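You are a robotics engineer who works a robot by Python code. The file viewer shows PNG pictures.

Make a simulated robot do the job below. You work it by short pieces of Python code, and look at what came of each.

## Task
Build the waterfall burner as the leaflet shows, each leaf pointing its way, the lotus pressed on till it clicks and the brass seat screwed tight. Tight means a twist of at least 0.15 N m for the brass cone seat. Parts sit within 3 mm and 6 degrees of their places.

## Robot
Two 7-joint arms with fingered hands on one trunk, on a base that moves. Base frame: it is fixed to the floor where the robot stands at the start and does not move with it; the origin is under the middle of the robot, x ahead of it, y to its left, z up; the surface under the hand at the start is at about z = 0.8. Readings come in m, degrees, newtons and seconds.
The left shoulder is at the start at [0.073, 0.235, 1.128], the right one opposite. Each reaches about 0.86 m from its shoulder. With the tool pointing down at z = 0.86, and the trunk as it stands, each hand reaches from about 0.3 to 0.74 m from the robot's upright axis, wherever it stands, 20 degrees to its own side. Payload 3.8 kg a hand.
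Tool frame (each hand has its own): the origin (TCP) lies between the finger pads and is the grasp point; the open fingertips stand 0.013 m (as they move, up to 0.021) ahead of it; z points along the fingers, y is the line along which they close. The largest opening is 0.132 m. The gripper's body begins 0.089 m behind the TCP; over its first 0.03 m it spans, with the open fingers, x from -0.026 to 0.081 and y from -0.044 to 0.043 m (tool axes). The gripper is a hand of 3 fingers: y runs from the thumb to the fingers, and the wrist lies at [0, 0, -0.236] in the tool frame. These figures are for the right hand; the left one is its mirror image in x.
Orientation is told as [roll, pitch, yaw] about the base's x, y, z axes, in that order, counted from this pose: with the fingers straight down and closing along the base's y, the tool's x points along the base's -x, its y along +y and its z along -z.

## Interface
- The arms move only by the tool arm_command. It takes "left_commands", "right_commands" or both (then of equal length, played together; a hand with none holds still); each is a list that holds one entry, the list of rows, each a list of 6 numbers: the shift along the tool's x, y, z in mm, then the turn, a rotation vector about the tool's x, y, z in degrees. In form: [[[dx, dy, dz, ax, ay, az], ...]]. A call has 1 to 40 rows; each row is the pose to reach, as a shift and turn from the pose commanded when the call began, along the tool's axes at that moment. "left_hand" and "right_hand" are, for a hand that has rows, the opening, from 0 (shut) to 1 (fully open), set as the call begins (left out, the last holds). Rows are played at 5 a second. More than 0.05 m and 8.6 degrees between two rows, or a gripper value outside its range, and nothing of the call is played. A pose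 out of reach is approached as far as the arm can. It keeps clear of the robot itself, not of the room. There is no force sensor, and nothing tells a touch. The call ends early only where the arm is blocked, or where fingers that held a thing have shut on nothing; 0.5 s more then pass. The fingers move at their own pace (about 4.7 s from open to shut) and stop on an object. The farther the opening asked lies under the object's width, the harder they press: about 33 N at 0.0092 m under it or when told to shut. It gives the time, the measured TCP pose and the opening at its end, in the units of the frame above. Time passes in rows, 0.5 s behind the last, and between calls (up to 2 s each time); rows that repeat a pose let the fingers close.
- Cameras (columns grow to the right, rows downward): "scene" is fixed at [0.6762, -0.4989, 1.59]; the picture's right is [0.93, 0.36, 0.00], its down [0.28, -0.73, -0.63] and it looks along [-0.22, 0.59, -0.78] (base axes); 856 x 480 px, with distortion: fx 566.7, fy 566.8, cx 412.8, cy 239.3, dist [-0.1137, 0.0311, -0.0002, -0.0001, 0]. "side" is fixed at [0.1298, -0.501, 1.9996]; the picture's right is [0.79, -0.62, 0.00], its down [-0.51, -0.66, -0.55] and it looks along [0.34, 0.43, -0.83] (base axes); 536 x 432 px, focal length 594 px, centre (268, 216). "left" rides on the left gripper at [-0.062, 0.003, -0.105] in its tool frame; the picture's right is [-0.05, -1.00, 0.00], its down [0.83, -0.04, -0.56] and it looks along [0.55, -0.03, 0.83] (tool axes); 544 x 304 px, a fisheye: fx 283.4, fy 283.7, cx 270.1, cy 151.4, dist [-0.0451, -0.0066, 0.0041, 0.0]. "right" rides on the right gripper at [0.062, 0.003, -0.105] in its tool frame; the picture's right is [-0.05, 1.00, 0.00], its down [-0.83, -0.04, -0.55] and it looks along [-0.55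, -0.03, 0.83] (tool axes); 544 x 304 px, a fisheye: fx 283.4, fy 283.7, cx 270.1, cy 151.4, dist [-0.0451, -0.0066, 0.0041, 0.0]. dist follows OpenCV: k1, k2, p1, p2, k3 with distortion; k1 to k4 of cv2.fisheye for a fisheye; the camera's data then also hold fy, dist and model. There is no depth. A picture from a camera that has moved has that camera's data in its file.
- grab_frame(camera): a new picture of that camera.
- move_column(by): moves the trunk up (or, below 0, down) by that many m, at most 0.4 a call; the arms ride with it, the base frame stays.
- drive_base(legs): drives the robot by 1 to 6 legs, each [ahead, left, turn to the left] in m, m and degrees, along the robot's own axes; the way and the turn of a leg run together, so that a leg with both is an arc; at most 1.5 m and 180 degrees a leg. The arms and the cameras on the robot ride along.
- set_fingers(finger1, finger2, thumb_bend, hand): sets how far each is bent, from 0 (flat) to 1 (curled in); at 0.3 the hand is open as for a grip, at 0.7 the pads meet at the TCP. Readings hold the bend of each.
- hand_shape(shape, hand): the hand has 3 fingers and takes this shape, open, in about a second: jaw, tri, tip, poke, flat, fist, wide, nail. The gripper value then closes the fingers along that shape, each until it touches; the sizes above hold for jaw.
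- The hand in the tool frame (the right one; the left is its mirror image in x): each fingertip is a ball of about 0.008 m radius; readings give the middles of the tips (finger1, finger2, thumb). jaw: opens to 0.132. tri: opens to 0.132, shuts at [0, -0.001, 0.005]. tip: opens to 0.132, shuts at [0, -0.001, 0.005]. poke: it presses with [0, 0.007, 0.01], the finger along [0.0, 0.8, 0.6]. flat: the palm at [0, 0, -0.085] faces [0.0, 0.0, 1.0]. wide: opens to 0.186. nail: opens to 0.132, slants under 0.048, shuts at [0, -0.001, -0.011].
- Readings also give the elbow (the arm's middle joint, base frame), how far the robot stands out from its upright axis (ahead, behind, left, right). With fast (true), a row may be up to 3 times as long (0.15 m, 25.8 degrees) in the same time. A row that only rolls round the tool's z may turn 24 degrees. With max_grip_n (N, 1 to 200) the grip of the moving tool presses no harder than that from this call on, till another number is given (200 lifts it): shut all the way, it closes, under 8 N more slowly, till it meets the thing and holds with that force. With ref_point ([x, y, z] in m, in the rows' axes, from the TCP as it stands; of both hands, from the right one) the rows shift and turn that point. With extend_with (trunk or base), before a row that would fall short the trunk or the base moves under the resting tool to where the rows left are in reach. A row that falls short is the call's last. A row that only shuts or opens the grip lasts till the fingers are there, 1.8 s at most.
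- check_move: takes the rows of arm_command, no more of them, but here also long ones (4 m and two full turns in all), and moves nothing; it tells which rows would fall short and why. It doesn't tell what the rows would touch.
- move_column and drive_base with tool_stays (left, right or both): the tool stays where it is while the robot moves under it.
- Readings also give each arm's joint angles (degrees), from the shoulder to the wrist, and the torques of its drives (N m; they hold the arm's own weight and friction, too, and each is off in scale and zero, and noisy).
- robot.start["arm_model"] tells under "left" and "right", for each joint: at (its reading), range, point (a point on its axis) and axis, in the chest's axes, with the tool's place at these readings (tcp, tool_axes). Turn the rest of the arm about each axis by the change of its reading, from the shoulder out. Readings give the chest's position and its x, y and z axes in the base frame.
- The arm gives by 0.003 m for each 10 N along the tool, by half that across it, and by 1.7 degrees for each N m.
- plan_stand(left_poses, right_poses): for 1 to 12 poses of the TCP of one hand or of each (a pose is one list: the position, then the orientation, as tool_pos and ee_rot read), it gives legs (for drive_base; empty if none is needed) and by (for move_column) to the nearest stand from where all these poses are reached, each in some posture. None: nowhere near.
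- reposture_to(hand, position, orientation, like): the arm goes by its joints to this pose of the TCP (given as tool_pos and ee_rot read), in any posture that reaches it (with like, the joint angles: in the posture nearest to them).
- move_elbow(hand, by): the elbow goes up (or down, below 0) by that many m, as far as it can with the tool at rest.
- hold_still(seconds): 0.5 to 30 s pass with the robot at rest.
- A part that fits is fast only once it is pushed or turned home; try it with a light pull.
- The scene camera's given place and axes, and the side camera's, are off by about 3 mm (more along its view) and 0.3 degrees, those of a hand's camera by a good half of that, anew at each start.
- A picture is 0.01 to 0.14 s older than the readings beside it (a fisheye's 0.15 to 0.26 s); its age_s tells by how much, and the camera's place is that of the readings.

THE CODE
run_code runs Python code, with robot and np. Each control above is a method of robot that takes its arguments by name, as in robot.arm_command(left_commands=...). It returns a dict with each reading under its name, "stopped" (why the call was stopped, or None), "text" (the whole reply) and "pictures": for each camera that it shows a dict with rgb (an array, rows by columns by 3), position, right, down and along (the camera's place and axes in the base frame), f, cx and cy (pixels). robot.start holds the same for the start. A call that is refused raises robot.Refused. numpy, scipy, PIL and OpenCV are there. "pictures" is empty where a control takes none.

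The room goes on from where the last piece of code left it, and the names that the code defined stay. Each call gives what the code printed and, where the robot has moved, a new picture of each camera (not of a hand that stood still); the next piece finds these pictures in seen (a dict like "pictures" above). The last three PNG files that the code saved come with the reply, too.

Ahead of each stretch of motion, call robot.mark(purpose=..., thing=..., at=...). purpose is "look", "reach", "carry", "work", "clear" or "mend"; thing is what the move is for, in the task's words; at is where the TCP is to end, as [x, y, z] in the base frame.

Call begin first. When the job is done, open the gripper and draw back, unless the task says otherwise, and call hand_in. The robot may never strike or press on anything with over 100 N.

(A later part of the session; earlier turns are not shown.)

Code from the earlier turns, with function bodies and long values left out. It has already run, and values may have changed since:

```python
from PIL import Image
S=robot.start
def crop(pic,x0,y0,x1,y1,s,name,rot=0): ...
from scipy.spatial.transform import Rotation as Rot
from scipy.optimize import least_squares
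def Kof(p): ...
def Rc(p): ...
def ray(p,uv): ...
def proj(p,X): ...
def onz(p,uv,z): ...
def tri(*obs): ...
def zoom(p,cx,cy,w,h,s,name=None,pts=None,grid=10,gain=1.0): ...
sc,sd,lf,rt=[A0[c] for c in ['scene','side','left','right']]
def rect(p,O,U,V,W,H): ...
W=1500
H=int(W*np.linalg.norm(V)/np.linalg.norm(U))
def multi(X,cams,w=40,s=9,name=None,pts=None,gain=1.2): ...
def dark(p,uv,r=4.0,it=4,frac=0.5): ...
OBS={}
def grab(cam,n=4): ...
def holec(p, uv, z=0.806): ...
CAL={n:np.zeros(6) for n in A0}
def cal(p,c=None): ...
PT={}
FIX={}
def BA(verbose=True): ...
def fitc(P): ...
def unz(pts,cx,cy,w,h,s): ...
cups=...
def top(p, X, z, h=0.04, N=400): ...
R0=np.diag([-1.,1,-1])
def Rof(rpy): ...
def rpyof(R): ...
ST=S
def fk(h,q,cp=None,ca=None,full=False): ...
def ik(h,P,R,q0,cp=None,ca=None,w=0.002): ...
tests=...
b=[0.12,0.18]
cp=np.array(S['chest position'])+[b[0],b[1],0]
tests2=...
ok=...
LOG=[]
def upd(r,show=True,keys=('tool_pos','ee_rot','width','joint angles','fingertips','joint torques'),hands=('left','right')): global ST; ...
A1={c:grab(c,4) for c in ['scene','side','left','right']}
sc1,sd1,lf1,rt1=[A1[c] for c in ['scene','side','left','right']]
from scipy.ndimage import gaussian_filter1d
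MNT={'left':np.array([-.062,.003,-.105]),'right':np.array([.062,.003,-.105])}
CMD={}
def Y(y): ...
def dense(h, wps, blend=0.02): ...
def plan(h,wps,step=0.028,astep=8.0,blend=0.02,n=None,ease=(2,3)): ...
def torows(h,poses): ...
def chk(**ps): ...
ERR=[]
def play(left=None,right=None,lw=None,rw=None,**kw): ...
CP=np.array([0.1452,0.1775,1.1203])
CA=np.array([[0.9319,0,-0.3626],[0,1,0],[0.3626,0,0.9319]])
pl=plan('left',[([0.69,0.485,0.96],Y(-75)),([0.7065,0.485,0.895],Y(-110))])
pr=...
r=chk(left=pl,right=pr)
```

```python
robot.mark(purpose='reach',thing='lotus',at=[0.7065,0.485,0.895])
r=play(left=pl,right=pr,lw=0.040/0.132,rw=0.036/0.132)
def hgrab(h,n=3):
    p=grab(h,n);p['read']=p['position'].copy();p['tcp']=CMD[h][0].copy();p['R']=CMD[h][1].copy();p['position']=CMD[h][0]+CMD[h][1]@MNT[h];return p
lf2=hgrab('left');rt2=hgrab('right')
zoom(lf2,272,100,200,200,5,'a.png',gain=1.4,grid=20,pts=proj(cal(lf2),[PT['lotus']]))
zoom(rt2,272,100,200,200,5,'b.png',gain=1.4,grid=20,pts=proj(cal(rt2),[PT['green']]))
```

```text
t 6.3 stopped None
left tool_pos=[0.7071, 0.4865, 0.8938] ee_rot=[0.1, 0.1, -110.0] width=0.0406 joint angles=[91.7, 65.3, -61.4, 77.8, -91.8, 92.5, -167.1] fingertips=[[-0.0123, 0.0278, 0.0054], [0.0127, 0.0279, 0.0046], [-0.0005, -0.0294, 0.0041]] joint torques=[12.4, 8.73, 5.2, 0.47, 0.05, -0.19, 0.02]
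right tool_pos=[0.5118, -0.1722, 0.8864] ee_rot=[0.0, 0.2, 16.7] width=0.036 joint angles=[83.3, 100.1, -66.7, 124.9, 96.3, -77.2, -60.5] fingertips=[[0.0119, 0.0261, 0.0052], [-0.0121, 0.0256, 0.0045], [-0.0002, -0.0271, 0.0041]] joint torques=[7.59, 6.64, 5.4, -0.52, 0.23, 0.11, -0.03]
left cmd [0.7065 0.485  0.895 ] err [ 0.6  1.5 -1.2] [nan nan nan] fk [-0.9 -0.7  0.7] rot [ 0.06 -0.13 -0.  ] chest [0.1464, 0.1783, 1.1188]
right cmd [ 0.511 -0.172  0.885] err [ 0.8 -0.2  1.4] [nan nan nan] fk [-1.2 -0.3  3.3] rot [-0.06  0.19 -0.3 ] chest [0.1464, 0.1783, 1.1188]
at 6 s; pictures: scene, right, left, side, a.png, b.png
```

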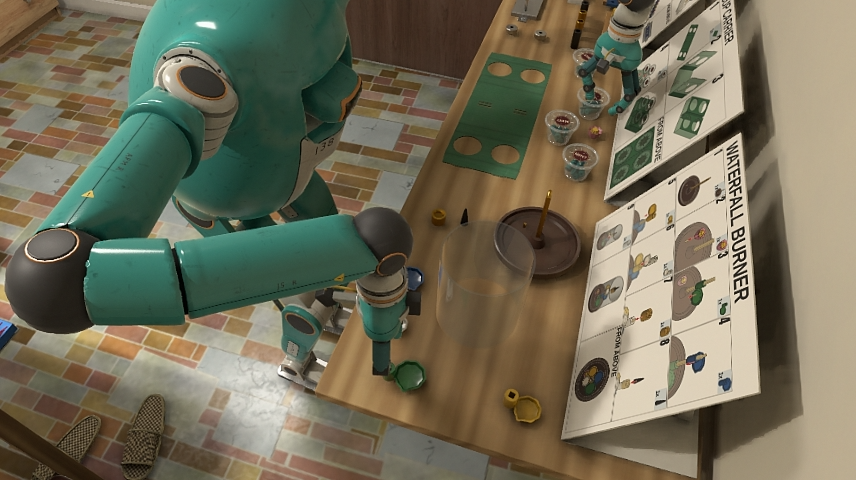

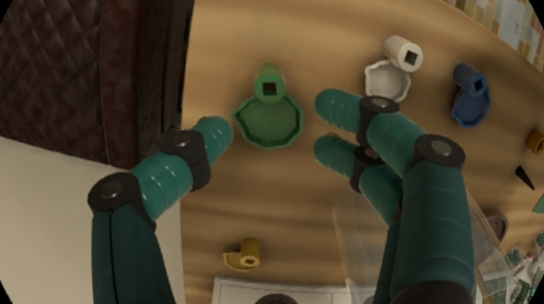

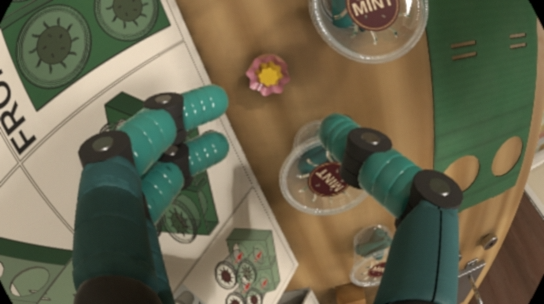

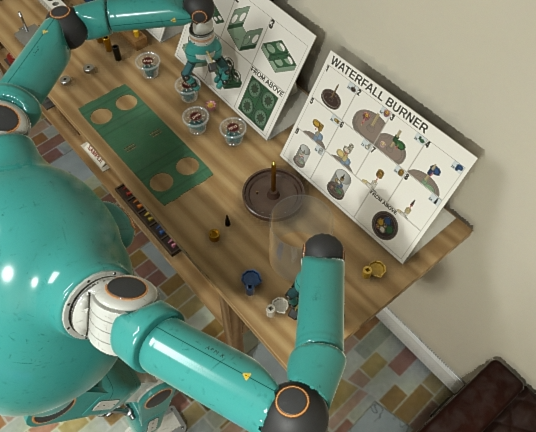

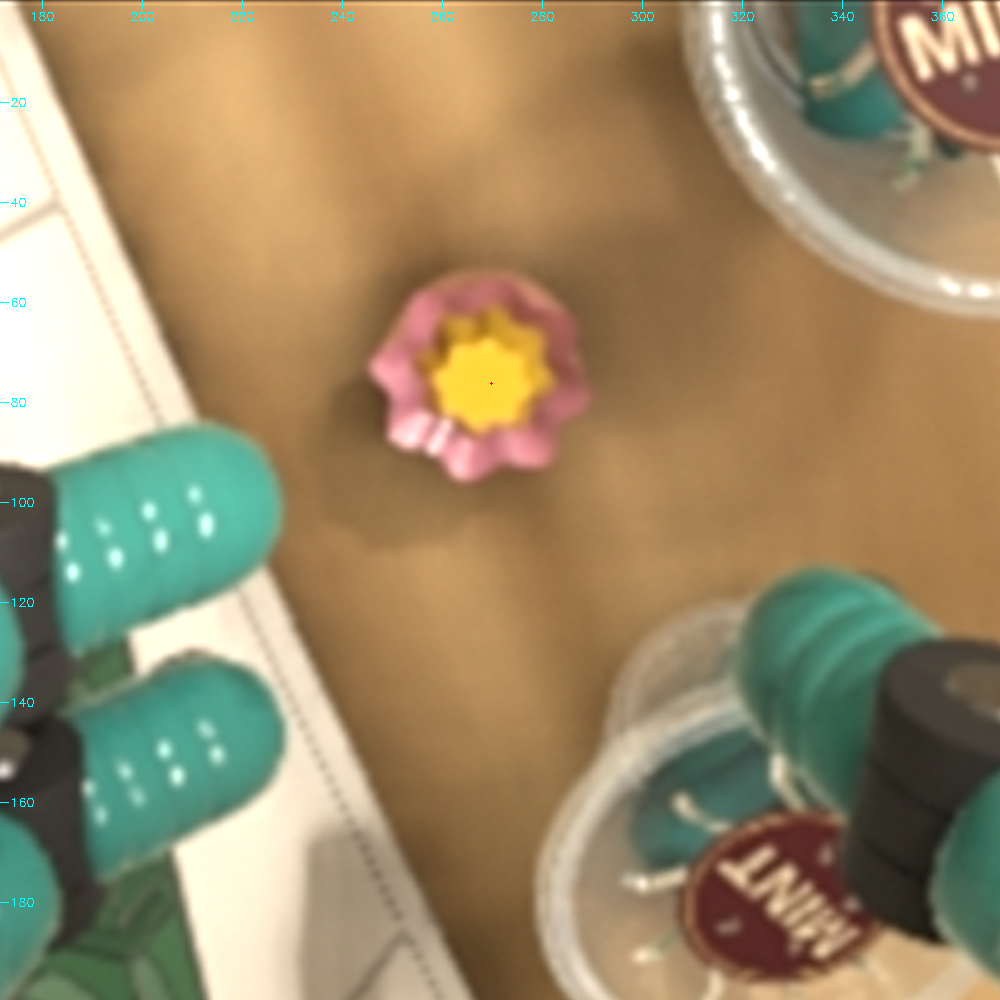

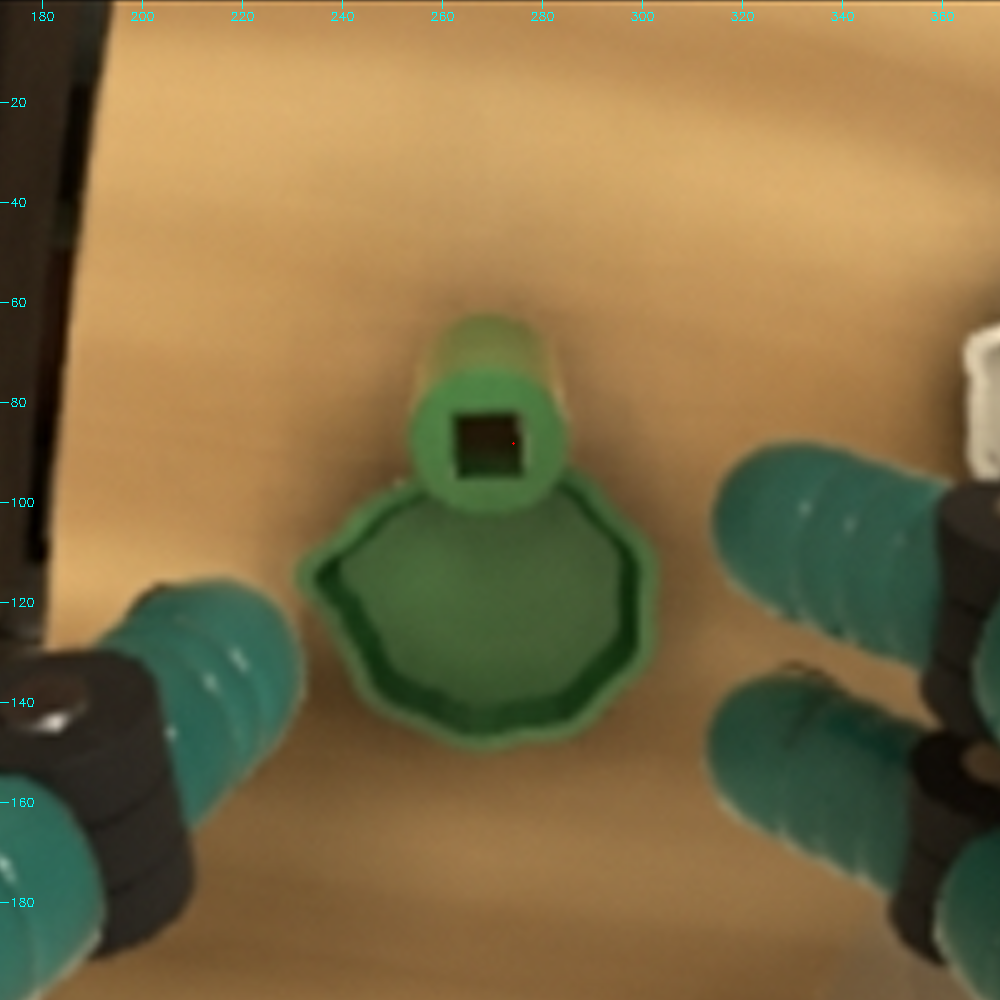

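```python
def toolcam(p):
    c=cal(p);q=dict(c);q.pop('raw');R=p['R']
    q['position']=R.T@(c['position']-p['tcp'])
    for k in('right','down','along'): q[k]=R.T@c[k]
    return q
def onx(p,uv,x):
    d=ray(p,uv);return p['position']+d*(x-p['position'][0])/d[0]
tl=toolcam(lf2);tr_=toolcam(rt2)
for n,uv,x in[('th d',(369,139),-.010),('th m',(439,187),-.011),('f d',(163,101),-.022),('f m',(104,144),-.023)]: print(n,onx(tl,uv,x))
for n,uv,x in[('th d',(181,139),.010),('th m',(112,188),.011),('f d',(378,103),.022),('f m',(440,147),.023)]: print(n,onx(tr_,uv,x))
sc2=grab('scene');sd2=grab('side')
Image.fromarray(np.hstack([zoom(sc2,605,90,110,130,7,gain=1.4,grid=20),zoom(sd2,208,80,110,130,7,gain=1.4,grid=20)])).save('a.png')
def circ(c,r,n=40,R=np.eye(3)):
    t=np.arange(n)*2*np.pi/n;return np.array(c)+np.c_[r*np.cos(t),r*np.sin(t),0*t]@R.T
zoom(lf2,272,152,544,304,3,'b.png',grid=20,pts=np.r_[proj(cal(lf2),np.vstack([circ(c[0],0.037) for c in cups])),proj(tl,ST['left_fingertips'])])
print(lf2['read']-lf2['position'],rt2['read']-rt2['position'])
pe=unz([(370,370),(392,440),(465,480),(550,462),(592,395),(575,320),(415,295)],272,100,200,200,5)
for z in (.815,.82): print(fitc(onz(cal(lf2),pe,z)))
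```

```text
th d [-0.01   -0.0361 -0.0182]
th m [-0.011  -0.053  -0.0472]
f d [-0.022   0.0393 -0.0185]
f m [-0.023   0.0471 -0.0486]
th d [ 0.01   -0.0338 -0.0169]
th m [ 0.011  -0.0505 -0.0467]
f d [ 0.022   0.0392 -0.0187]
f m [ 0.023   0.0479 -0.0496]
[ 0.0018  0.0025 -0.0015] [0.0001 0.0006 0.0004]
(array([0.7089, 0.4855]), np.float64(0.015302096707017916), np.float64(8.689319621875462e-05))
(array([0.7083, 0.4839]), np.float64(0.014888744174773759), np.float64(8.45459673794664e-05))
at 6 s; pictures: a.png, b.png
```

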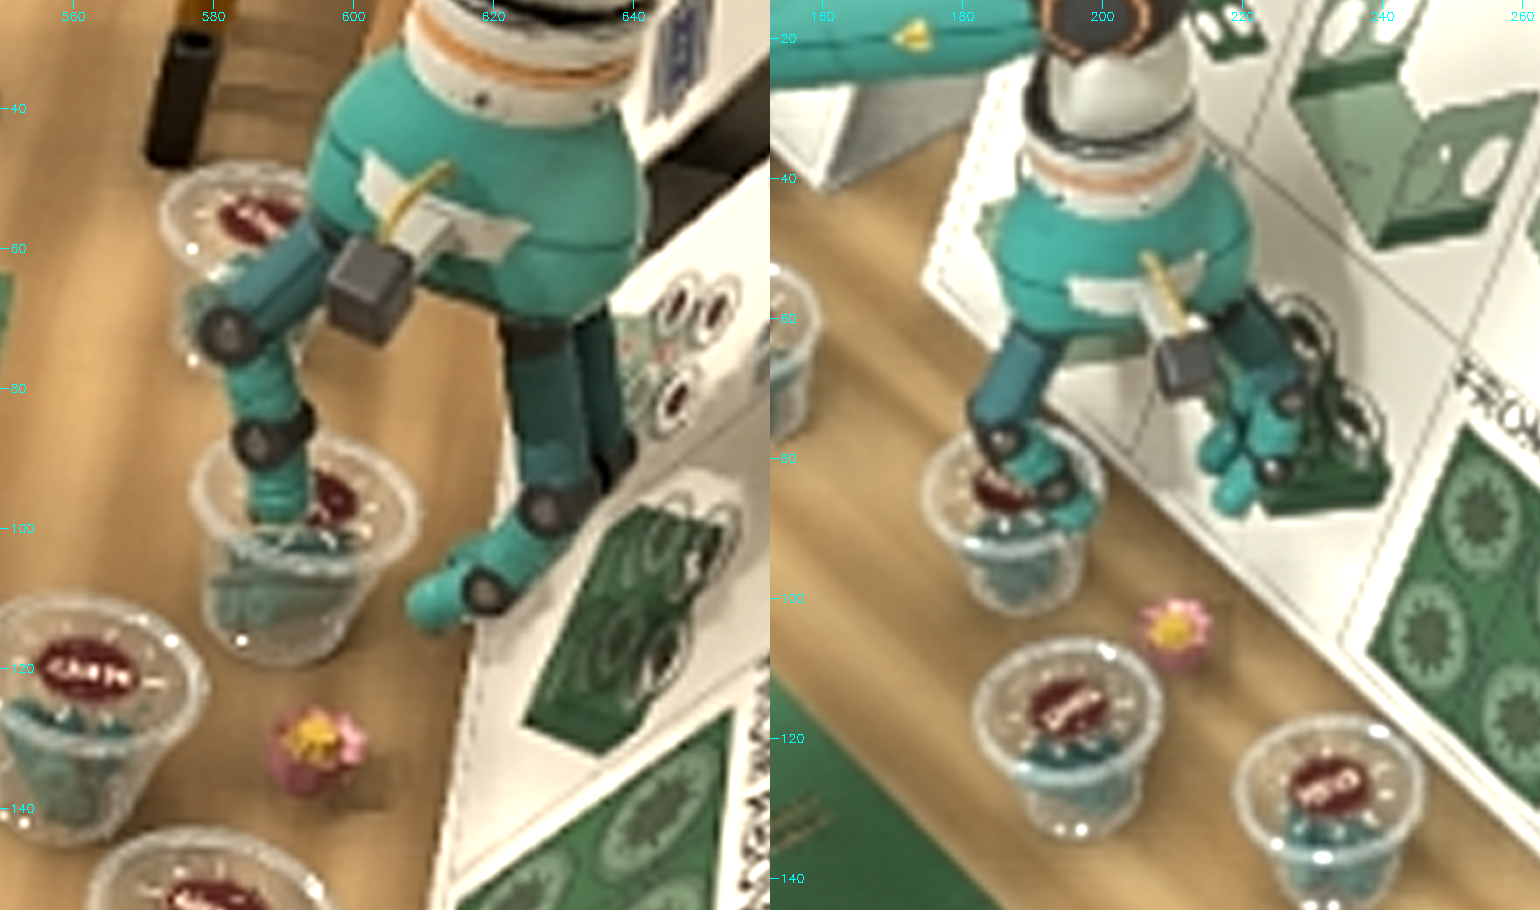

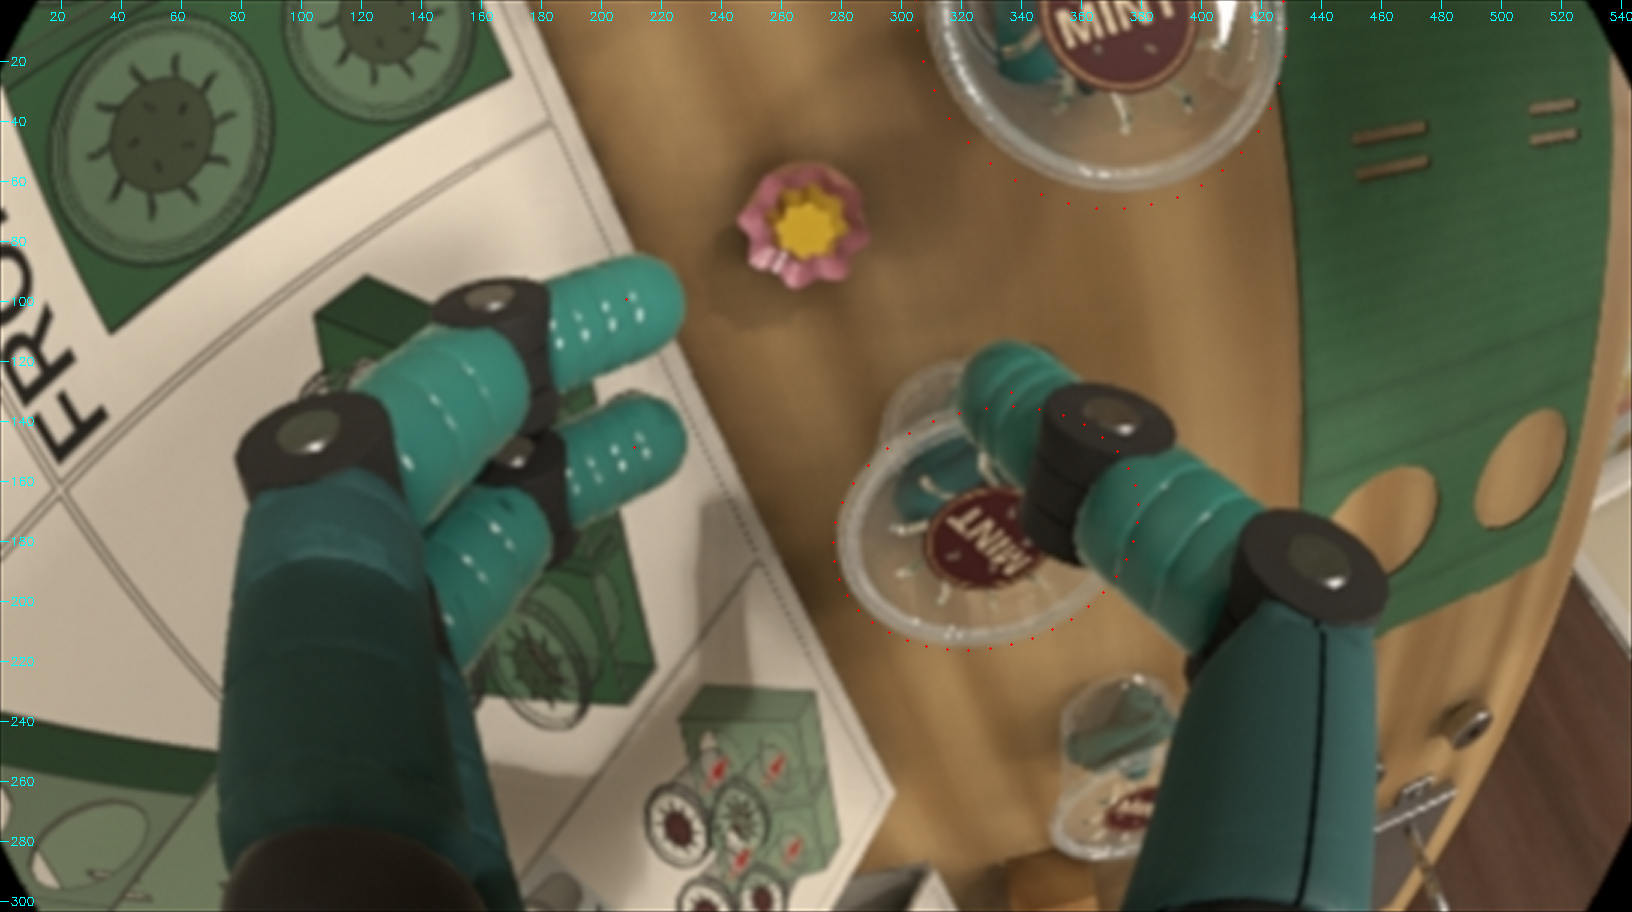

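```python
for p,h,t in((lf1,'left',[0.6267,0.4728,1.0377]),(rt1,'right',[0.6134,0.0648,1.0876])):
    p['read']=p['position'].copy();p['tcp']=np.array(t);p['R']=R0;p['position']=p['tcp']+R0@MNT[h]
lf['pre']=True;rt['pre']=True
def pred(p,k): return proj(cal(p),PT[k])
OBS['green']+=[(rt2,dark(rt2,(269.3,88.6),12)),(sd1,dark(sd1,pred(sd1,'green'),3.3))]
OBS['white']+=[(rt2,dark(rt2,(411.5,58),9))]
OBS['blue']+=[(rt2,dark(rt2,(478,85),6))]
OBS['yellow']+=[(rt2,dark(rt2,(249,261),4.5))]
OBS['lotus']+=[(lf2,(268.3,76.3))]
OBS['peg']+=[(rt1,(351.6,42.5)),(lf1,(476.6,70.2))]
OBS['rodtip']+=[(rt1,(355.8,96.5))]
for k in('h1','h2'): OBS[k].append((lf1,holec(lf1,pred(lf1,k),0.803)))
for k in('green','white','blue','yellow'): print(k,OBS[k][-1][1],pred(rt2,k))
PERT={}
def cal(p,c=None,e=None):
    if 'raw' in p: p=p['raw']
    if c is None: c=CAL[p['name']]
    if e is None: e=PERT.get(id(p),np.zeros(6))
    R=Rc(p)@Rot.from_rotvec(e[3:]).as_matrix().T;q=dict(p);q['raw']=p
    q['position']=p['position']+c[:3]@R+e[:3]
    q['right'],q['down'],q['along']=Rot.from_rotvec(c[3:]).as_matrix()@R
    return q
OFF={'left':np.zeros(3),'right':np.zeros(3)}  # true = commanded + OFF
TOBS=[]
def BA(verbose=True):
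    names=list(OBS);cn=list(CAL);pics={}
    for k in names:
        for p,uv in OBS[k]:
            if p['name'] in OFF: pics[id(p)]=p
    pid=list(pics);n0=24+6+2;n1=n0+6*len(pid)
    x0=np.r_[np.concatenate([CAL[n] for n in cn]),OFF['left'],OFF['right'],0,0,np.concatenate([PERT.get(i,np.zeros(6)) for i in pid]),np.concatenate([PT[k] if k in PT else tri(*[(cal(p),uv) for p,uv in OBS[k]])[0] for k in names])]
    byp={}
    for j,k in enumerate(names):
        for p,uv in OBS[k]: byp.setdefault(id(p),(p,[],[]));byp[id(p)][1].append(j);byp[id(p)][2].append(uv)
    def res(x):
        C={n:x[6*i:6*i+6] for i,n in enumerate(cn)};O={'left':x[24:27],'right':x[27:30]};D=np.r_[x[30:32],0];r=[x[24:30]/0.0007,x[30:32]/0.003]
        for n in cn:
            s=np.array([.003,.003,.005,.005,.005,.005])*(1 if n in('scene','side') else 0.55);r.append(C[n]/s)
        E={i:x[n0+6*j:n0+6*j+6] for j,i in enumerate(pid)};X=x[n1:].reshape(-1,3)
        for i,p in pics.items():
            e=E[i];r.append(e[3:]/np.radians(0.07))
            if p.get('pre'): r.append((e[:3]-D)/0.001)
            else: r.append((e[:3]-O[p['name']])/0.0006);r.append((p['position']+e[:3]-p['read'])/0.001)
        for i,(p,js,uv) in byp.items():
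            r.append(((proj(cal(p,C[p['name']],E.get(i,np.zeros(6))),X[js])-np.array(uv))/(0.25 if p['name'] in('scene','side') else 0.35)).ravel())
        for j,k in enumerate(names):
            if k in FIX: r.append((X[j]-FIX[k][0])/FIX[k][1])
        return np.concatenate(r)
    o=least_squares(res,x0,x_scale=0.002,loss='soft_l1',f_scale=2,max_nfev=40)
    sg=np.sqrt(np.diag(np.linalg.pinv(o.jac.T@o.jac)));x=o.x
    for i,n in enumerate(cn):
        CAL[n]=x[6*i:6*i+6];print(n,np.round(CAL[n][:3]*1000,1),np.round(np.degrees(CAL[n][3:]),2))
    OFF['left']=x[24:27];OFF['right']=x[27:30];print('off',np.round(x[24:32]*1000,1))
    for j,i in enumerate(pid): PERT[i]=x[n0+6*j:n0+6*j+6]
    print([(pics[i]['name'][0],np.round(PERT[i][:3]*1000,1).tolist()) for i in pid])
    for j,k in enumerate(names):
        PT[k]=x[n1+3*j:n1+3*j+3]
        if verbose is True or k in verbose: print(k,PT[k],np.round(sg[n1+3*j:n1+3*j+3]*1000,1),[np.round(np.linalg.norm(proj(cal(p),PT[k])-uv),1).item() for p,uv in OBS[k]])
BA()
a=zoom(lf2,272,130,160,110,5,gain=1.3,grid=20);b=zoom(rt2,272,130,160,110,5,gain=1.6,grid=20)
Image.fromarray(np.hstack([a,b])).save('a.png')
for h in('left','right'): print(h,[np.round(Rc(p)@p['R'],4) for p in ((lf1,lf2) if h=='left' else (rt1,rt2))])
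```

```text
green [311.9226 323.6717] [274.227   88.1083]
white [410.4108  57.3852] [414.5508  57.8414]
blue [478.0407  84.7738] [480.9813  85.4799]
yellow [249.2542 261.1617] [251.5223 261.5113]
scene [ 0.5  6.  -2.2] [ 0.    0.   -0.06]
side [1.5 1.1 2. ] [ 0.21 -0.16  0.1 ]
left [-1.   0.1 -0.2] [ 0.02  0.07 -0.09]
right [ 1.6  1.1 -0.8] [ 0.28  0.03 -0.  ]
off [ 0.3  0.8 -0.1 -0.   0.3 -0.1 -0.1 -1.6]
[('r', [-0.1, -2.0, 0.0]), ('l', [-0.1, -1.3, 0.3]), ('r', [-0.1, 0.4, 0.2]), ('l', [0.6, 1.1, -0.5]), ('r', [-0.0, 0.4, -0.3]), ('l', [0.1, 1.0, 0.2])]
green [ 0.5125 -0.1709  0.8274] [1.  1.2 1.9] [0.2, 0.1, 0.2, 0.1, 0.0]
white [ 0.4655 -0.0889  0.8278] [1.  1.2 1.8] [0.1, 0.2, 0.1, 0.1, 0.0]
blue [ 0.4609 -0.0202  0.8279] [0.9 1.1 1.8] [0.1, 0.1, 0.1, 0.1, 0.1]
yellow [ 0.693  -0.1486  0.828 ] [1.1 1.2 1.9] [0.3, 0.1, 0.3, 0.2]
seat [0.4805 0.1434 0.8217] [0.9 1.  1.8] [0.1, 0.2, 0.0, 0.0]
conetip [0.5263 0.1541 0.8419] [0.9 1.  1.8] [0.1, 0.1, 0.1, 0.1]
conebase [0.5265 0.1543 0.8031] [0.9 1.  1.9] [0.1, 0.2, 0.0, 0.1]
lotus [0.7088 0.484  0.8199] [0.8 1.3 2.5] [0.0, 0.2, 0.2, 0.0]
rodtip [0.66   0.1489 0.9422] [0.9 1.1 1.9] [0.0, 0.3, 0.3]
peg [0.6314 0.1759 0.8223] [0.9 1.  1.9] [0.2, 0.1, 0.5, 0.1]
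h1 [0.4692 0.3574 0.8033] [0.9 1.  2. ] [0.1, 0.0, 0.1, 0.1, 0.0]
h2 [0.5491 0.3598 0.8034] [0.9 1.  1.9] [0.1, 0.0, 0.1, 0.0]
h3 [0.54   0.6478 0.8032] [1.1 2.4 2.9] [0.0, 0.0, 0.1]
h4 [0.4602 0.6449 0.8034] [1.2 2.2 2.9] [0.0, 0.0]
TL [0.9082 0.2516 1.061 ] [1.4 1.9 2.3] [0.1, 0.1]
TR [ 0.9303 -0.171   1.0618] [1.7 1.6 2.6] [0.1, 0.2]
BR [ 0.7767 -0.1797  0.8066] [1.2 1.3 2.2] [0.2, 0.4, 0.6]
left [array([[-0.0531, -0.9986,  0.0007],
       [ 0.8314, -0.0446, -0.5538],
       [ 0.5531, -0.0288,  0.8326]]), array([[-0.0527, -0.9986,  0.0006],
       [ 0.8297, -0.0442, -0.5565],
       [ 0.5558, -0.0288,  0.8308]])]
right [array([[-0.0527,  0.9986,  0.0001],
       [-0.8311, -0.0438, -0.5544],
       [-0.5537, -0.0293,  0.8322]]), array([[-0.0577,  0.9983,  0.0003],
       [-0.8322, -0.0479, -0.5524],
       [-0.5515, -0.0321,  0.8336]])]
at 6 s; pictures: a.png
```

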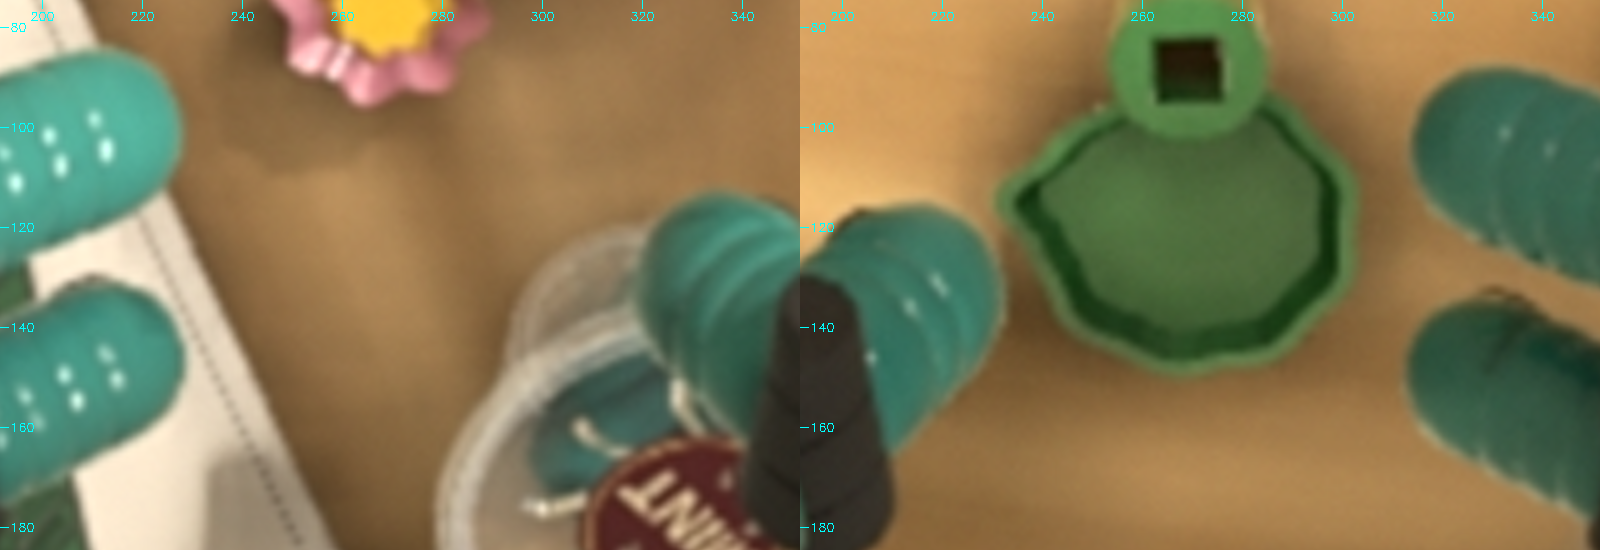

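```python
RM={'left':np.array([[-0.0528,-0.9986,0.0004],[0.8306,-0.0442,-0.5551],[0.5544,-0.029,0.8317]]),'right':np.array([[-0.0528,0.9986,-0.0004],[-0.8306,-0.0442,-0.5551],[-0.5544,-0.029,0.8317]])}
RM['left'][0,2]=0.0004
for h in RM:
    u,s,vt=np.linalg.svd(RM[h]);RM[h]=u@vt
def toolcam(p,c=None):
    h=p['name'];q={k:v for k,v in p.items() if k!='raw'};q['position']=MNT[h];q['right'],q['down'],q['along']=RM[h]
    q=cal(q,c,np.zeros(6));q.pop('raw');return q
def ball(p,pts):
    d=ray(p,pts);w=np.linalg.lstsq(d,np.ones(len(d)),rcond=None)[0];c=w/np.linalg.norm(w)
    return proj(p,p['position']+c),np.arccos(1/np.linalg.norm(w))
tl=toolcam(lf2);tr_=toolcam(rt2)
U_=lambda q,dx=0:unz(np.array(q)-[dx,0],272,130,160,110,5)
for t,pts,X in[(tl,U_([(100,47),(140,58),(170,88),(182,130),(172,175),(150,200)]),[-.012,.028,.005]),(tl,U_([(120,283),(160,303),(185,355),(175,405),(150,432)]),[.012,.028,.005]),(tl,U_([(760,200),(720,191),(680,203),(650,235),(636,290),(645,330)]),[0,-.0294,.004]),
 (tr_,U_([(1500,66),(1460,75),(1425,105),(1413,150),(1425,195),(1455,228)],800),[.012,.026,.005]),(tr_,U_([(1470,303),(1430,325),(1407,375),(1415,420),(1445,452)],800),[-.012,.026,.005]),(tr_,U_([(880,208),(920,203),(960,218),(992,255),(1003,300),(995,340)],800),[0,-.0271,.004])]:
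    uv,a=ball(t,pts);print(uv,proj(t,X),np.sin(a)*np.linalg.norm(X-t['position']))
c2=cal(lf2)
print(onz(c2,[(178,0),(226,114),(298,265)],.805))
cu2=fitc(onz(c2,unz([(928,20),(960,110),(1040,170),(1120,191),(1200,172),(1260,110),(1285,30)],272,152,544,304,3),.849));print(cu2)
cu3=fitc(onz(c2,unz([(950,425),(880,465),(838,540),(860,610),(960,647),(1060,622)],272,152,544,304,3),.849));print(cu3)
for y in(-110,-113):
  T=np.array([0.7075,0.484,0.819]);R=Y(y)
  th=[T+R@np.array(v) for v in[(0,-.029,.004),(0,-.036,-.018),(0,-.043,-.03),(0,-.048,-.038)]]
  print(y,[[round(np.linalg.norm(t[:2]-c[0])-c[1]-.011,4) for t in th] for c in(cu2,cu3)])
  for v,rr in[((.012,.028,.005),.008),((.012,.039,-.0185),.011),((.012,.047,-.049),.012)]:
    q=T+R@np.array(v);print(q,((0.752+(q[2]-.805)*.6)-q[0])*.857-rr)
```

```text
[210.7449 101.3337] [208.8316 103.1527] 0.007541747412435604
[212.4309 147.3555] [211.7099 149.5945] 0.00779911374287362
[336.9219 131.6101] [336.6463 134.2015] 0.008473511958494384
[331.5188 105.2052] [325.6022  99.8823] 0.00759386922253135
[328.9881 151.1286] [323.3886 146.3455] 0.007707832336177749
[213.0877 134.5516] [207.9364 130.7185] 0.008837827563612427
[[0.752  0.4128 0.805 ]
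 [0.7505 0.5081 0.805 ]
 [0.7449 0.7236 0.805 ]]
(array([0.6382, 0.4472]), np.float64(0.03588596481488563), np.float64(0.00035528926882409174))
(array([0.6876, 0.5596]), np.float64(0.035205892336293954), np.float64(0.0002926915366332733))
-110 [[np.float64(0.0159), np.float64(0.0136), np.float64(0.0121), np.float64(0.0115)], [np.float64(0.0198), np.float64(0.0186), np.float64(0.018), np.float64(0.0181)]]
[0.7379 0.4857 0.814 ] 0.008698100717660105
[0.7483 0.4819 0.8375] 0.008923318381511336
[0.7558 0.4792 0.868 ] 0.017163885773403185
-113 [[np.float64(0.0173), np.float64(0.0155), np.float64(0.0144), np.float64(0.014)], [np.float64(0.0184), np.float64(0.0167), np.float64(0.0158), np.float64(0.0156)]]
[0.738  0.4841 0.814 ] 0.008657586611171535
[0.7481 0.4798 0.8375] 0.009063687357675397
[0.7555 0.4767 0.868 ] 0.017435806082405383
at 6 s; pictures: none, as the robot has not moved
```

```python
TOBS=[(lf2,np.array([[-.012,.028,.005],[.012,.028,.005],[0,-.029,.004]]),np.array([[210.3,101.6],[212.3,147.5],[337.5,132.5]])),
      (rt2,np.array([[.012,.026,.005],[-.012,.026,.005],[0,-.027,.004]]),np.array([[332,105.6],[329.2,151.3],[212.8,134.8]]))]
def BA(verbose=True):
    names=list(OBS);cn=list(CAL);pics={}
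    for k in names:
        for p,uv in OBS[k]:
            if p['name'] in OFF: pics[id(p)]=p
    pid=list(pics);n0=24+6+2;n1=n0+6*len(pid)
    x0=np.r_[np.concatenate([CAL[n] for n in cn]),OFF['left'],OFF['right'],0,0,np.concatenate([PERT.get(i,np.zeros(6)) for i in pid]),np.concatenate([PT[k] if k in PT else tri(*[(cal(p),uv) for p,uv in OBS[k]])[0] for k in names])]
    byp={}
    for j,k in enumerate(names):
        for p,uv in OBS[k]: byp.setdefault(id(p),(p,[],[]));byp[id(p)][1].append(j);byp[id(p)][2].append(uv)
    def res(x):
        C={n:x[6*i:6*i+6] for i,n in enumerate(cn)};O={'left':x[24:27],'right':x[27:30]};D=np.r_[x[30:32],0];r=[x[24:30]/0.001,x[30:32]/0.004]
        for n in cn:
            s=np.array([.003,.003,.005,.005,.005,.005])*(1 if n in('scene','side') else 0.55);r.append(C[n]/s)
        for p,X,uv in TOBS: r.append(((proj(toolcam(p,C[p['name']]),X)-uv)/0.7).ravel())
        E={i:x[n0+6*j:n0+6*j+6] for j,i in enumerate(pid)};X=x[n1:].reshape(-1,3)
        for i,p in pics.items():
            e=E[i];r.append(e[3:]/np.radians(0.1))
            if p.get('pre'): r.append((e[:3]-D)/0.001)
            else: r.append((e[:3]-O[p['name']])/0.0007);r.append((p['position']+e[:3]-p['read'])/0.001)
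        for i,(p,js,uv) in byp.items():
            r.append(((proj(cal(p,C[p['name']],E.get(i,np.zeros(6))),X[js])-np.array(uv))/(0.25 if p['name'] in('scene','side') else 0.35)).ravel())
        for j,k in enumerate(names):
            if k in FIX: r.append((X[j]-FIX[k][0])/FIX[k][1])
        return np.concatenate(r)
    o=least_squares(res,x0,x_scale=0.002,loss='soft_l1',f_scale=2,max_nfev=40)
    sg=np.sqrt(np.diag(np.linalg.pinv(o.jac.T@o.jac)));x=o.x
    for i,n in enumerate(cn):
        CAL[n]=x[6*i:6*i+6];print(n,np.round(CAL[n][:3]*1000,1),np.round(np.degrees(CAL[n][3:]),2))
    OFF['left']=x[24:27];OFF['right']=x[27:30];print('off',np.round(x[24:32]*1000,1))
    for j,i in enumerate(pid): PERT[i]=x[n0+6*j:n0+6*j+6]
    print([(pics[i]['name'][0],np.round(PERT[i][:3]*1000,1).tolist()) for i in pid][-6:])
    for j,k in enumerate(names):
        PT[k]=x[n1+3*j:n1+3*j+3]
        if verbose is True or k in verbose: print(k,PT[k],np.round(sg[n1+3*j:n1+3*j+3]*1000,1),[np.round(np.linalg.norm(proj(cal(p),PT[k])-uv),1).item() for p,uv in OBS[k]])
BA(['lotus','green','h1','conebase','peg','rodtip'])
L=PT['lotus']-PERT[id(lf2)][:3];R=Y(-111)
T=np.r_[L[:2],PT['conebase'][2]+0.0175]-R@np.array([0,0.0012,0]);print(T)
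pl=plan('left',[(T+[0,0,0.04],R),(T,R)],step=0.015)
if np.linalg.norm(T-[0.7075,0.484,0.820])<0.003:
    robot.mark(purpose='reach',thing='lotus',at=T.tolist())
    r=play(left=pl)
    lf3=hgrab('left');sc3=grab('scene');sd3=grab('side')
    zoom(lf3,272,130,200,140,6,'a.png',gain=1.3,grid=20,pts=proj(cal(lf3),[PT['lotus']]))
    multi(PT['lotus'],[cal(sc3),cal(sd3)],70,10,'b.png')
```

```text
scene [-1.1  8.1 -4.7] [ 0.01 -0.01 -0.07]
side [ 2.9  3.  -2. ] [ 0.22 -0.12  0.09]
left [-1.7  1.   0.5] [-0.07  0.03 -0.09]
right [-1.  -1.1 -0.2] [ 0.29 -0.   -0.02]
off [ 0.2  0.9 -0.4  0.1  0.7  0.1  0.2 -1.8]
[('r', [0.4, -1.9, 0.6]), ('l', [0.1, -1.9, -0.2]), ('r', [-0.1, 0.7, 0.3]), ('l', [0.2, 1.1, -0.9]), ('r', [0.4, 0.9, -0.1]), ('l', [0.3, 1.1, -0.1])]
green [ 0.5117 -0.1732  0.8254] [0.8 0.8 1.2] [0.2, 0.1, 0.2, 0.1, 0.0]
conebase [0.5258 0.1533 0.8007] [0.7 0.8 1.1] [0.1, 0.2, 0.1, 0.1]
lotus [0.7092 0.4854 0.8166] [0.8 1.2 1.8] [0.2, 0.2, 0.3, 0.1]
rodtip [0.6597 0.1477 0.9404] [0.7 0.9 1.3] [0.1, 0.3, 0.2]
peg [0.6311 0.1749 0.82  ] [0.7 0.8 1.1] [0.2, 0.1, 0.5, 0.1]
h1 [0.4682 0.3574 0.8008] [0.8 0.8 1.2] [0.0, 0.0, 0.1, 0.1, 0.1]
[0.7079 0.4847 0.8182]
t 8.3 stopped None
left tool_pos=[0.7082, 0.4857, 0.8173] ee_rot=[-0.1, 0.1, -110.8] width=0.0406 joint angles=[85.5, 62.2, -63.5, 75.8, -95.4, 84.9, -168.8] fingertips=[[-0.0123, 0.0278, 0.0054], [0.0127, 0.0279, 0.0046], [-0.0005, -0.0294, 0.0041]] joint torques=[11.8, 9.77, 5.13, 0.49, -0.01, -0.23, -0.12]
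left cmd [0.7079 0.4847 0.8182] err [ 0.3  1.  -0.9] [nan nan nan] fk [-1.4 -0.2  1.3] rot [0.13 0.06 0.2 ] chest [0.1465, 0.1783, 1.1188]
at 8 s; pictures: scene, left, side, a.png, b.png
```

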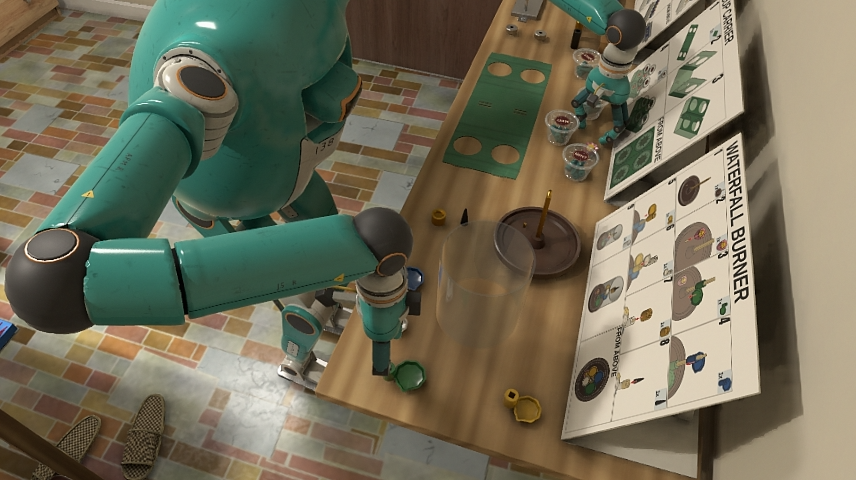

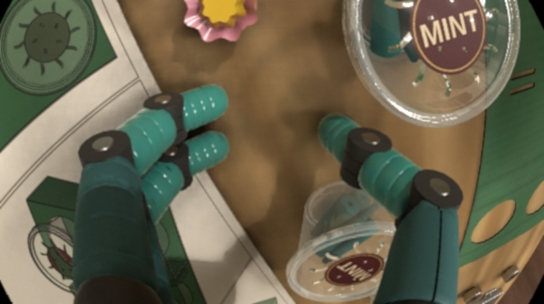

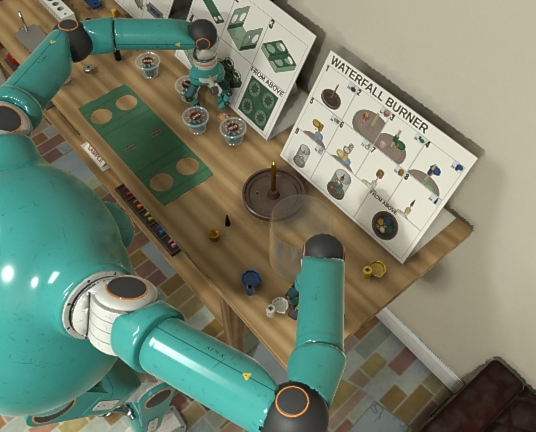

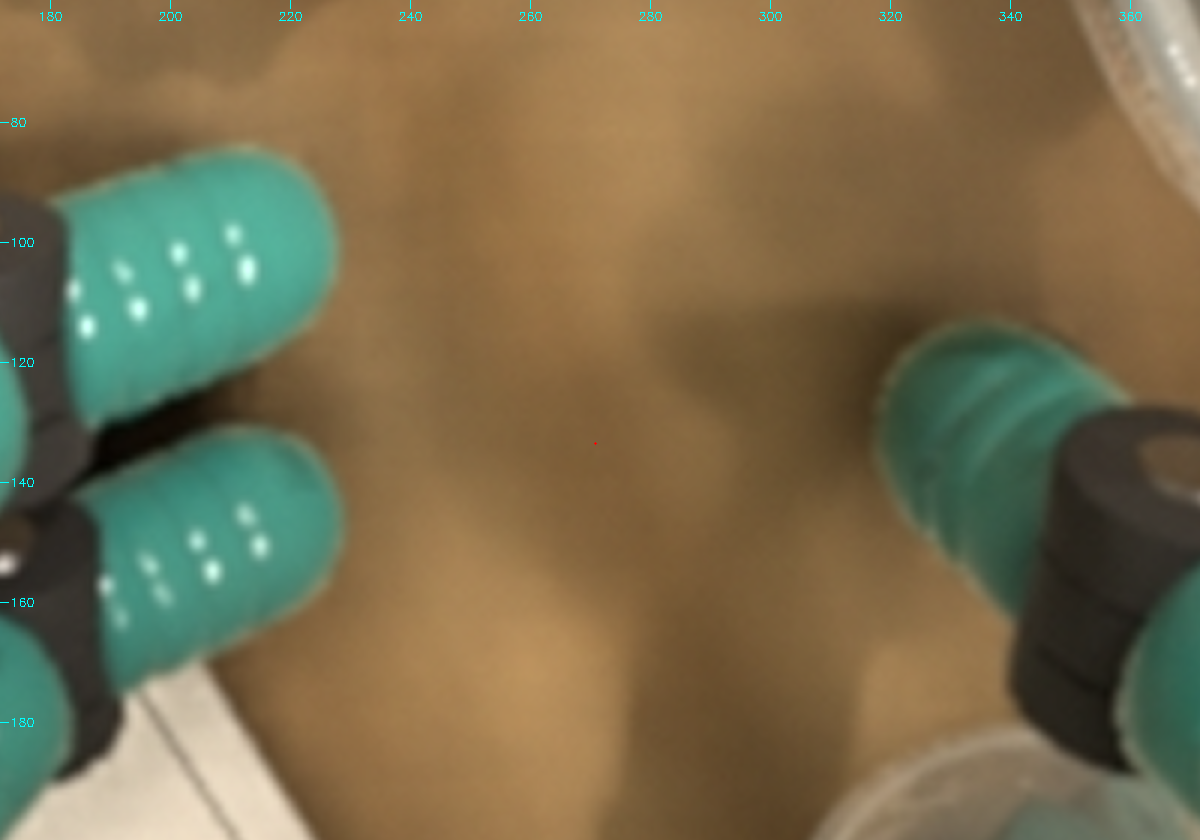

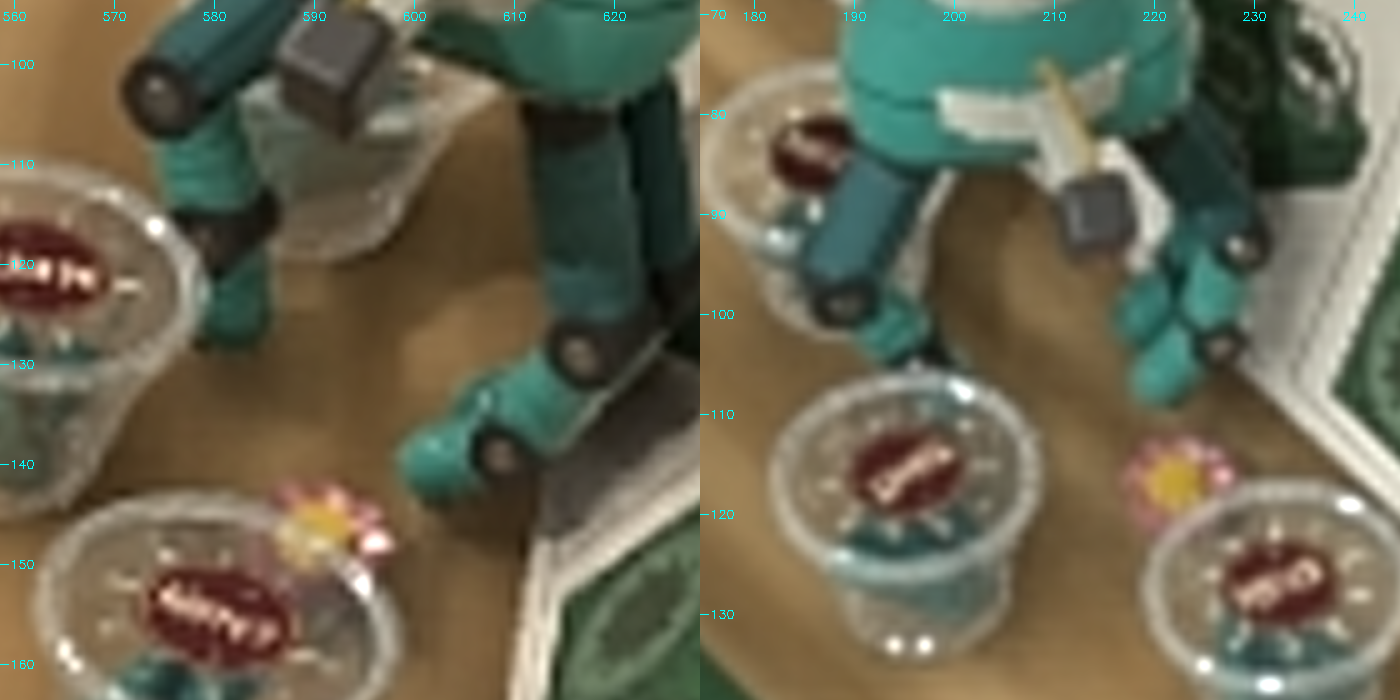

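```python
def yel(p,uv,r):
    im=p['rgb'].astype(float);u,v=uv
    yy,xx=np.mgrid[max(0,int(v-r)):int(v+r+1),int(u-r):int(u+r+1)];c=im[yy,xx]
    w=np.clip((c[...,1]-c[...,2]-45)/30,0,1)*(np.hypot(xx-u,yy-v)<r)
    return np.array([(w*xx).sum(),(w*yy).sum()])/w.sum()
a=yel(sd3,(222.3,116.7),5);a0=yel(sd2,(210,104.5),5);print(a,a0)
print(tri((cal(sc3),(590.3,146)),(cal(sd3),a-a0+[210,104.5]),(cal(lf3),(222.5,8))))
print(onz(cal(sd3),a-a0+[210,104.5],PT['lotus'][2]))
zoom(lf3,220,25,110,70,10,'a.png',gain=1.3)
d=np.abs(sd3['rgb'].astype(float)-sd2['rgb']).clip(0,60)*4
zoom(d,220,105,140,120,6,'b.png',grid=20)
```

```text
[222.084  116.7805] [209.9403 104.5254]
(array([0.709 , 0.4283, 0.8172]), [array([-0.2,  0.2]), array([ 0. , -0.3]), array([ 0.6, -0.2])])
[0.7087 0.4281 0.8166]
at 8 s; pictures: a.png, b.png
```

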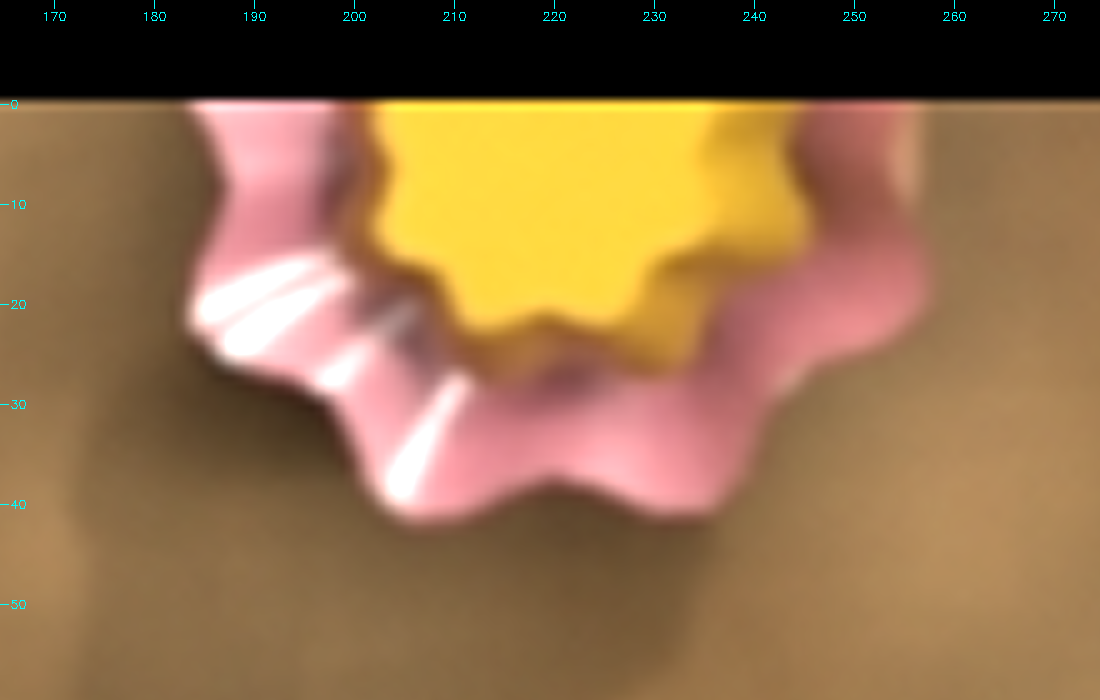

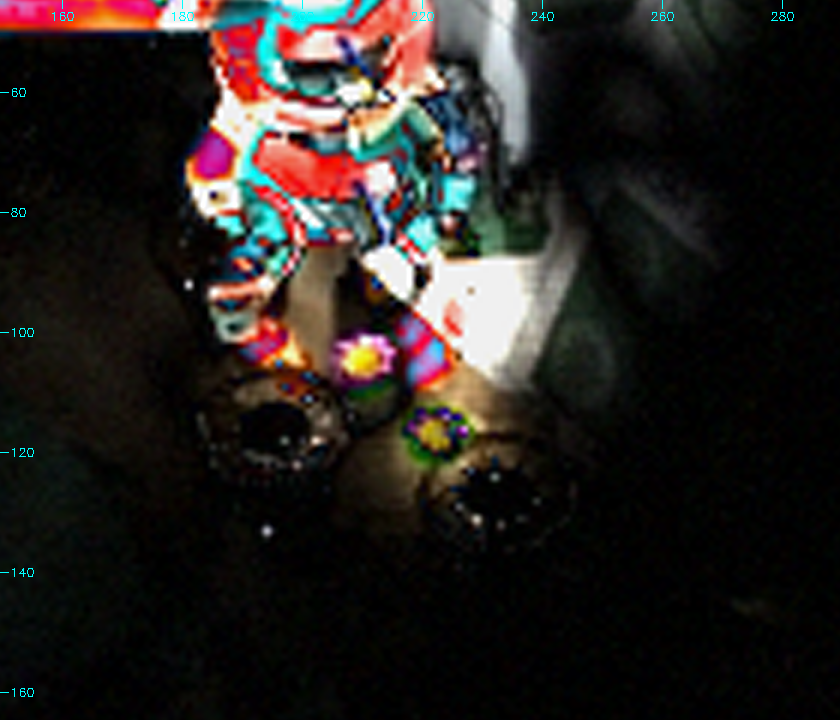

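```python
ZT=0.8000
csc,csd=cal(sc),cal(sd)
cups=[tri((csc,(581,155.3)),(csd,(232.5,126.7)),(cal(rt),(505.3,154.3))),tri((csc,(562,120.3)),(csd,(195.3,116)),(cal(rt),(534.7,130.3))),tri((csc,(593,95.5)),(csd,(187,84)))]
for c in cups: print(c)
print(fitc(onz(cal(lf3),[(343,30),(360,80),(400,118),(440,127),(485,112),(512,70),(520,30)],.847)))
L=np.array([0.7089,0.4282,0.8168])
def fing(w):
    o=(w-0.040)/2;out=[]
    ch=[[(0,-.029-o,.004,.009),(0,-.036-o*.75,-.018,.0115),(0,-.053-o*.4,-.047,.013)]]+[[(s*.012,.028+o,.005,.008),(s*.012,.039+o*.75,-.0185,.0105),(s*.012,.047+o*.4,-.049,.012)] for s in(-1,1)]
    for c in ch:
        c=np.array(c)
        for i in range(2): out+=[c[i]+(c[i+1]-c[i])*t for t in np.linspace(0,1,8)]
    return np.array(out)
for y in range(-75,-40,5):
    R=Y(y);T=np.r_[L[:2],0.818]-R@np.array([0,0.0012,0]);F=fing(0.040);Q=T+F[:,:3]@R.T
    cl=[np.min(np.hypot(np.linalg.norm(Q[:,:2]-c[0][:2],axis=1)-.0357,Q[:,2]-.846)-F[:,3]) for c in cups[:2]]
    print(y,np.round(cl,4),round(np.min(((0.752+(Q[:,2]-.803)*.6)-Q[:,0])*.857-F[:,3]),4))
R=Y(-60);T=np.r_[L[:2]-OFF['left'][:2],0.818]-R@np.array([0,0.0012,0])
pl=plan('left',[(CMD['left'][0]+[0,0,0.062],Y(-111)),(T+[0,0,0.062],R),(T+[0,0,0.048],R)],step=0.02,blend=0.012)
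robot.mark(purpose='mend',thing='lotus',at=(T+[0,0,0.048]).tolist())
r=play(left=pl)
lf4=hgrab('left')
zoom(lf4,272,152,544,304,3,'a.png',grid=20,pts=proj(cal(lf4),np.vstack([circ(c[0],0.0357) for c in cups]+[L])))
```

```text
(array([0.6948, 0.3577, 0.8498]), [array([-0.1, -0.7]), array([ 0.4, -0.3]), array([-0.4, -0.6])])
(array([0.6395, 0.4482, 0.8491]), [array([-0.3, -0.3]), array([-0. , -0.2]), array([-0.4,  0. ])])
(array([0.6875, 0.5589, 0.8477]), [array([ 0.1, -0.1]), array([-0. ,  0.1])])
(array([0.6376, 0.4479]), np.float64(0.037262620487927035), np.float64(0.0005673977917159005))
-75 [ 0.0177 -0.0062] 0.0092
-70 [ 0.014  -0.0028] 0.009
-65 [0.0102 0.0009] 0.0089
-60 [0.0064 0.0047] 0.009
-55 [0.0026 0.0085] 0.0094
-50 [-0.0012  0.0124] 0.0099
-45 [-0.0047  0.016 ] 0.0106
t 11.2 stopped None
left tool_pos=[0.7084, 0.4265, 0.8653] ee_rot=[-0.1, 0.1, -60.0] width=0.0406 joint angles=[91.5, 58.3, -63.3, 78.2, -94.3, 90.6, -110.5] fingertips=[[-0.0123, 0.0278, 0.0054], [0.0127, 0.0279, 0.0046], [-0.0005, -0.0294, 0.0041]] joint torques=[12.92, 7.89, 5.28, 0.01, -0.03, -0.33, -0.11]
left cmd [0.7076 0.4267 0.866 ] err [ 0.8 -0.2 -0.7] [nan nan nan] fk [-1.  -1.1 -2.6] rot [0.04 0.14 0.  ] chest [0.1467, 0.1786, 1.1192]
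at 11 s; pictures: scene, left, side, a.png
```

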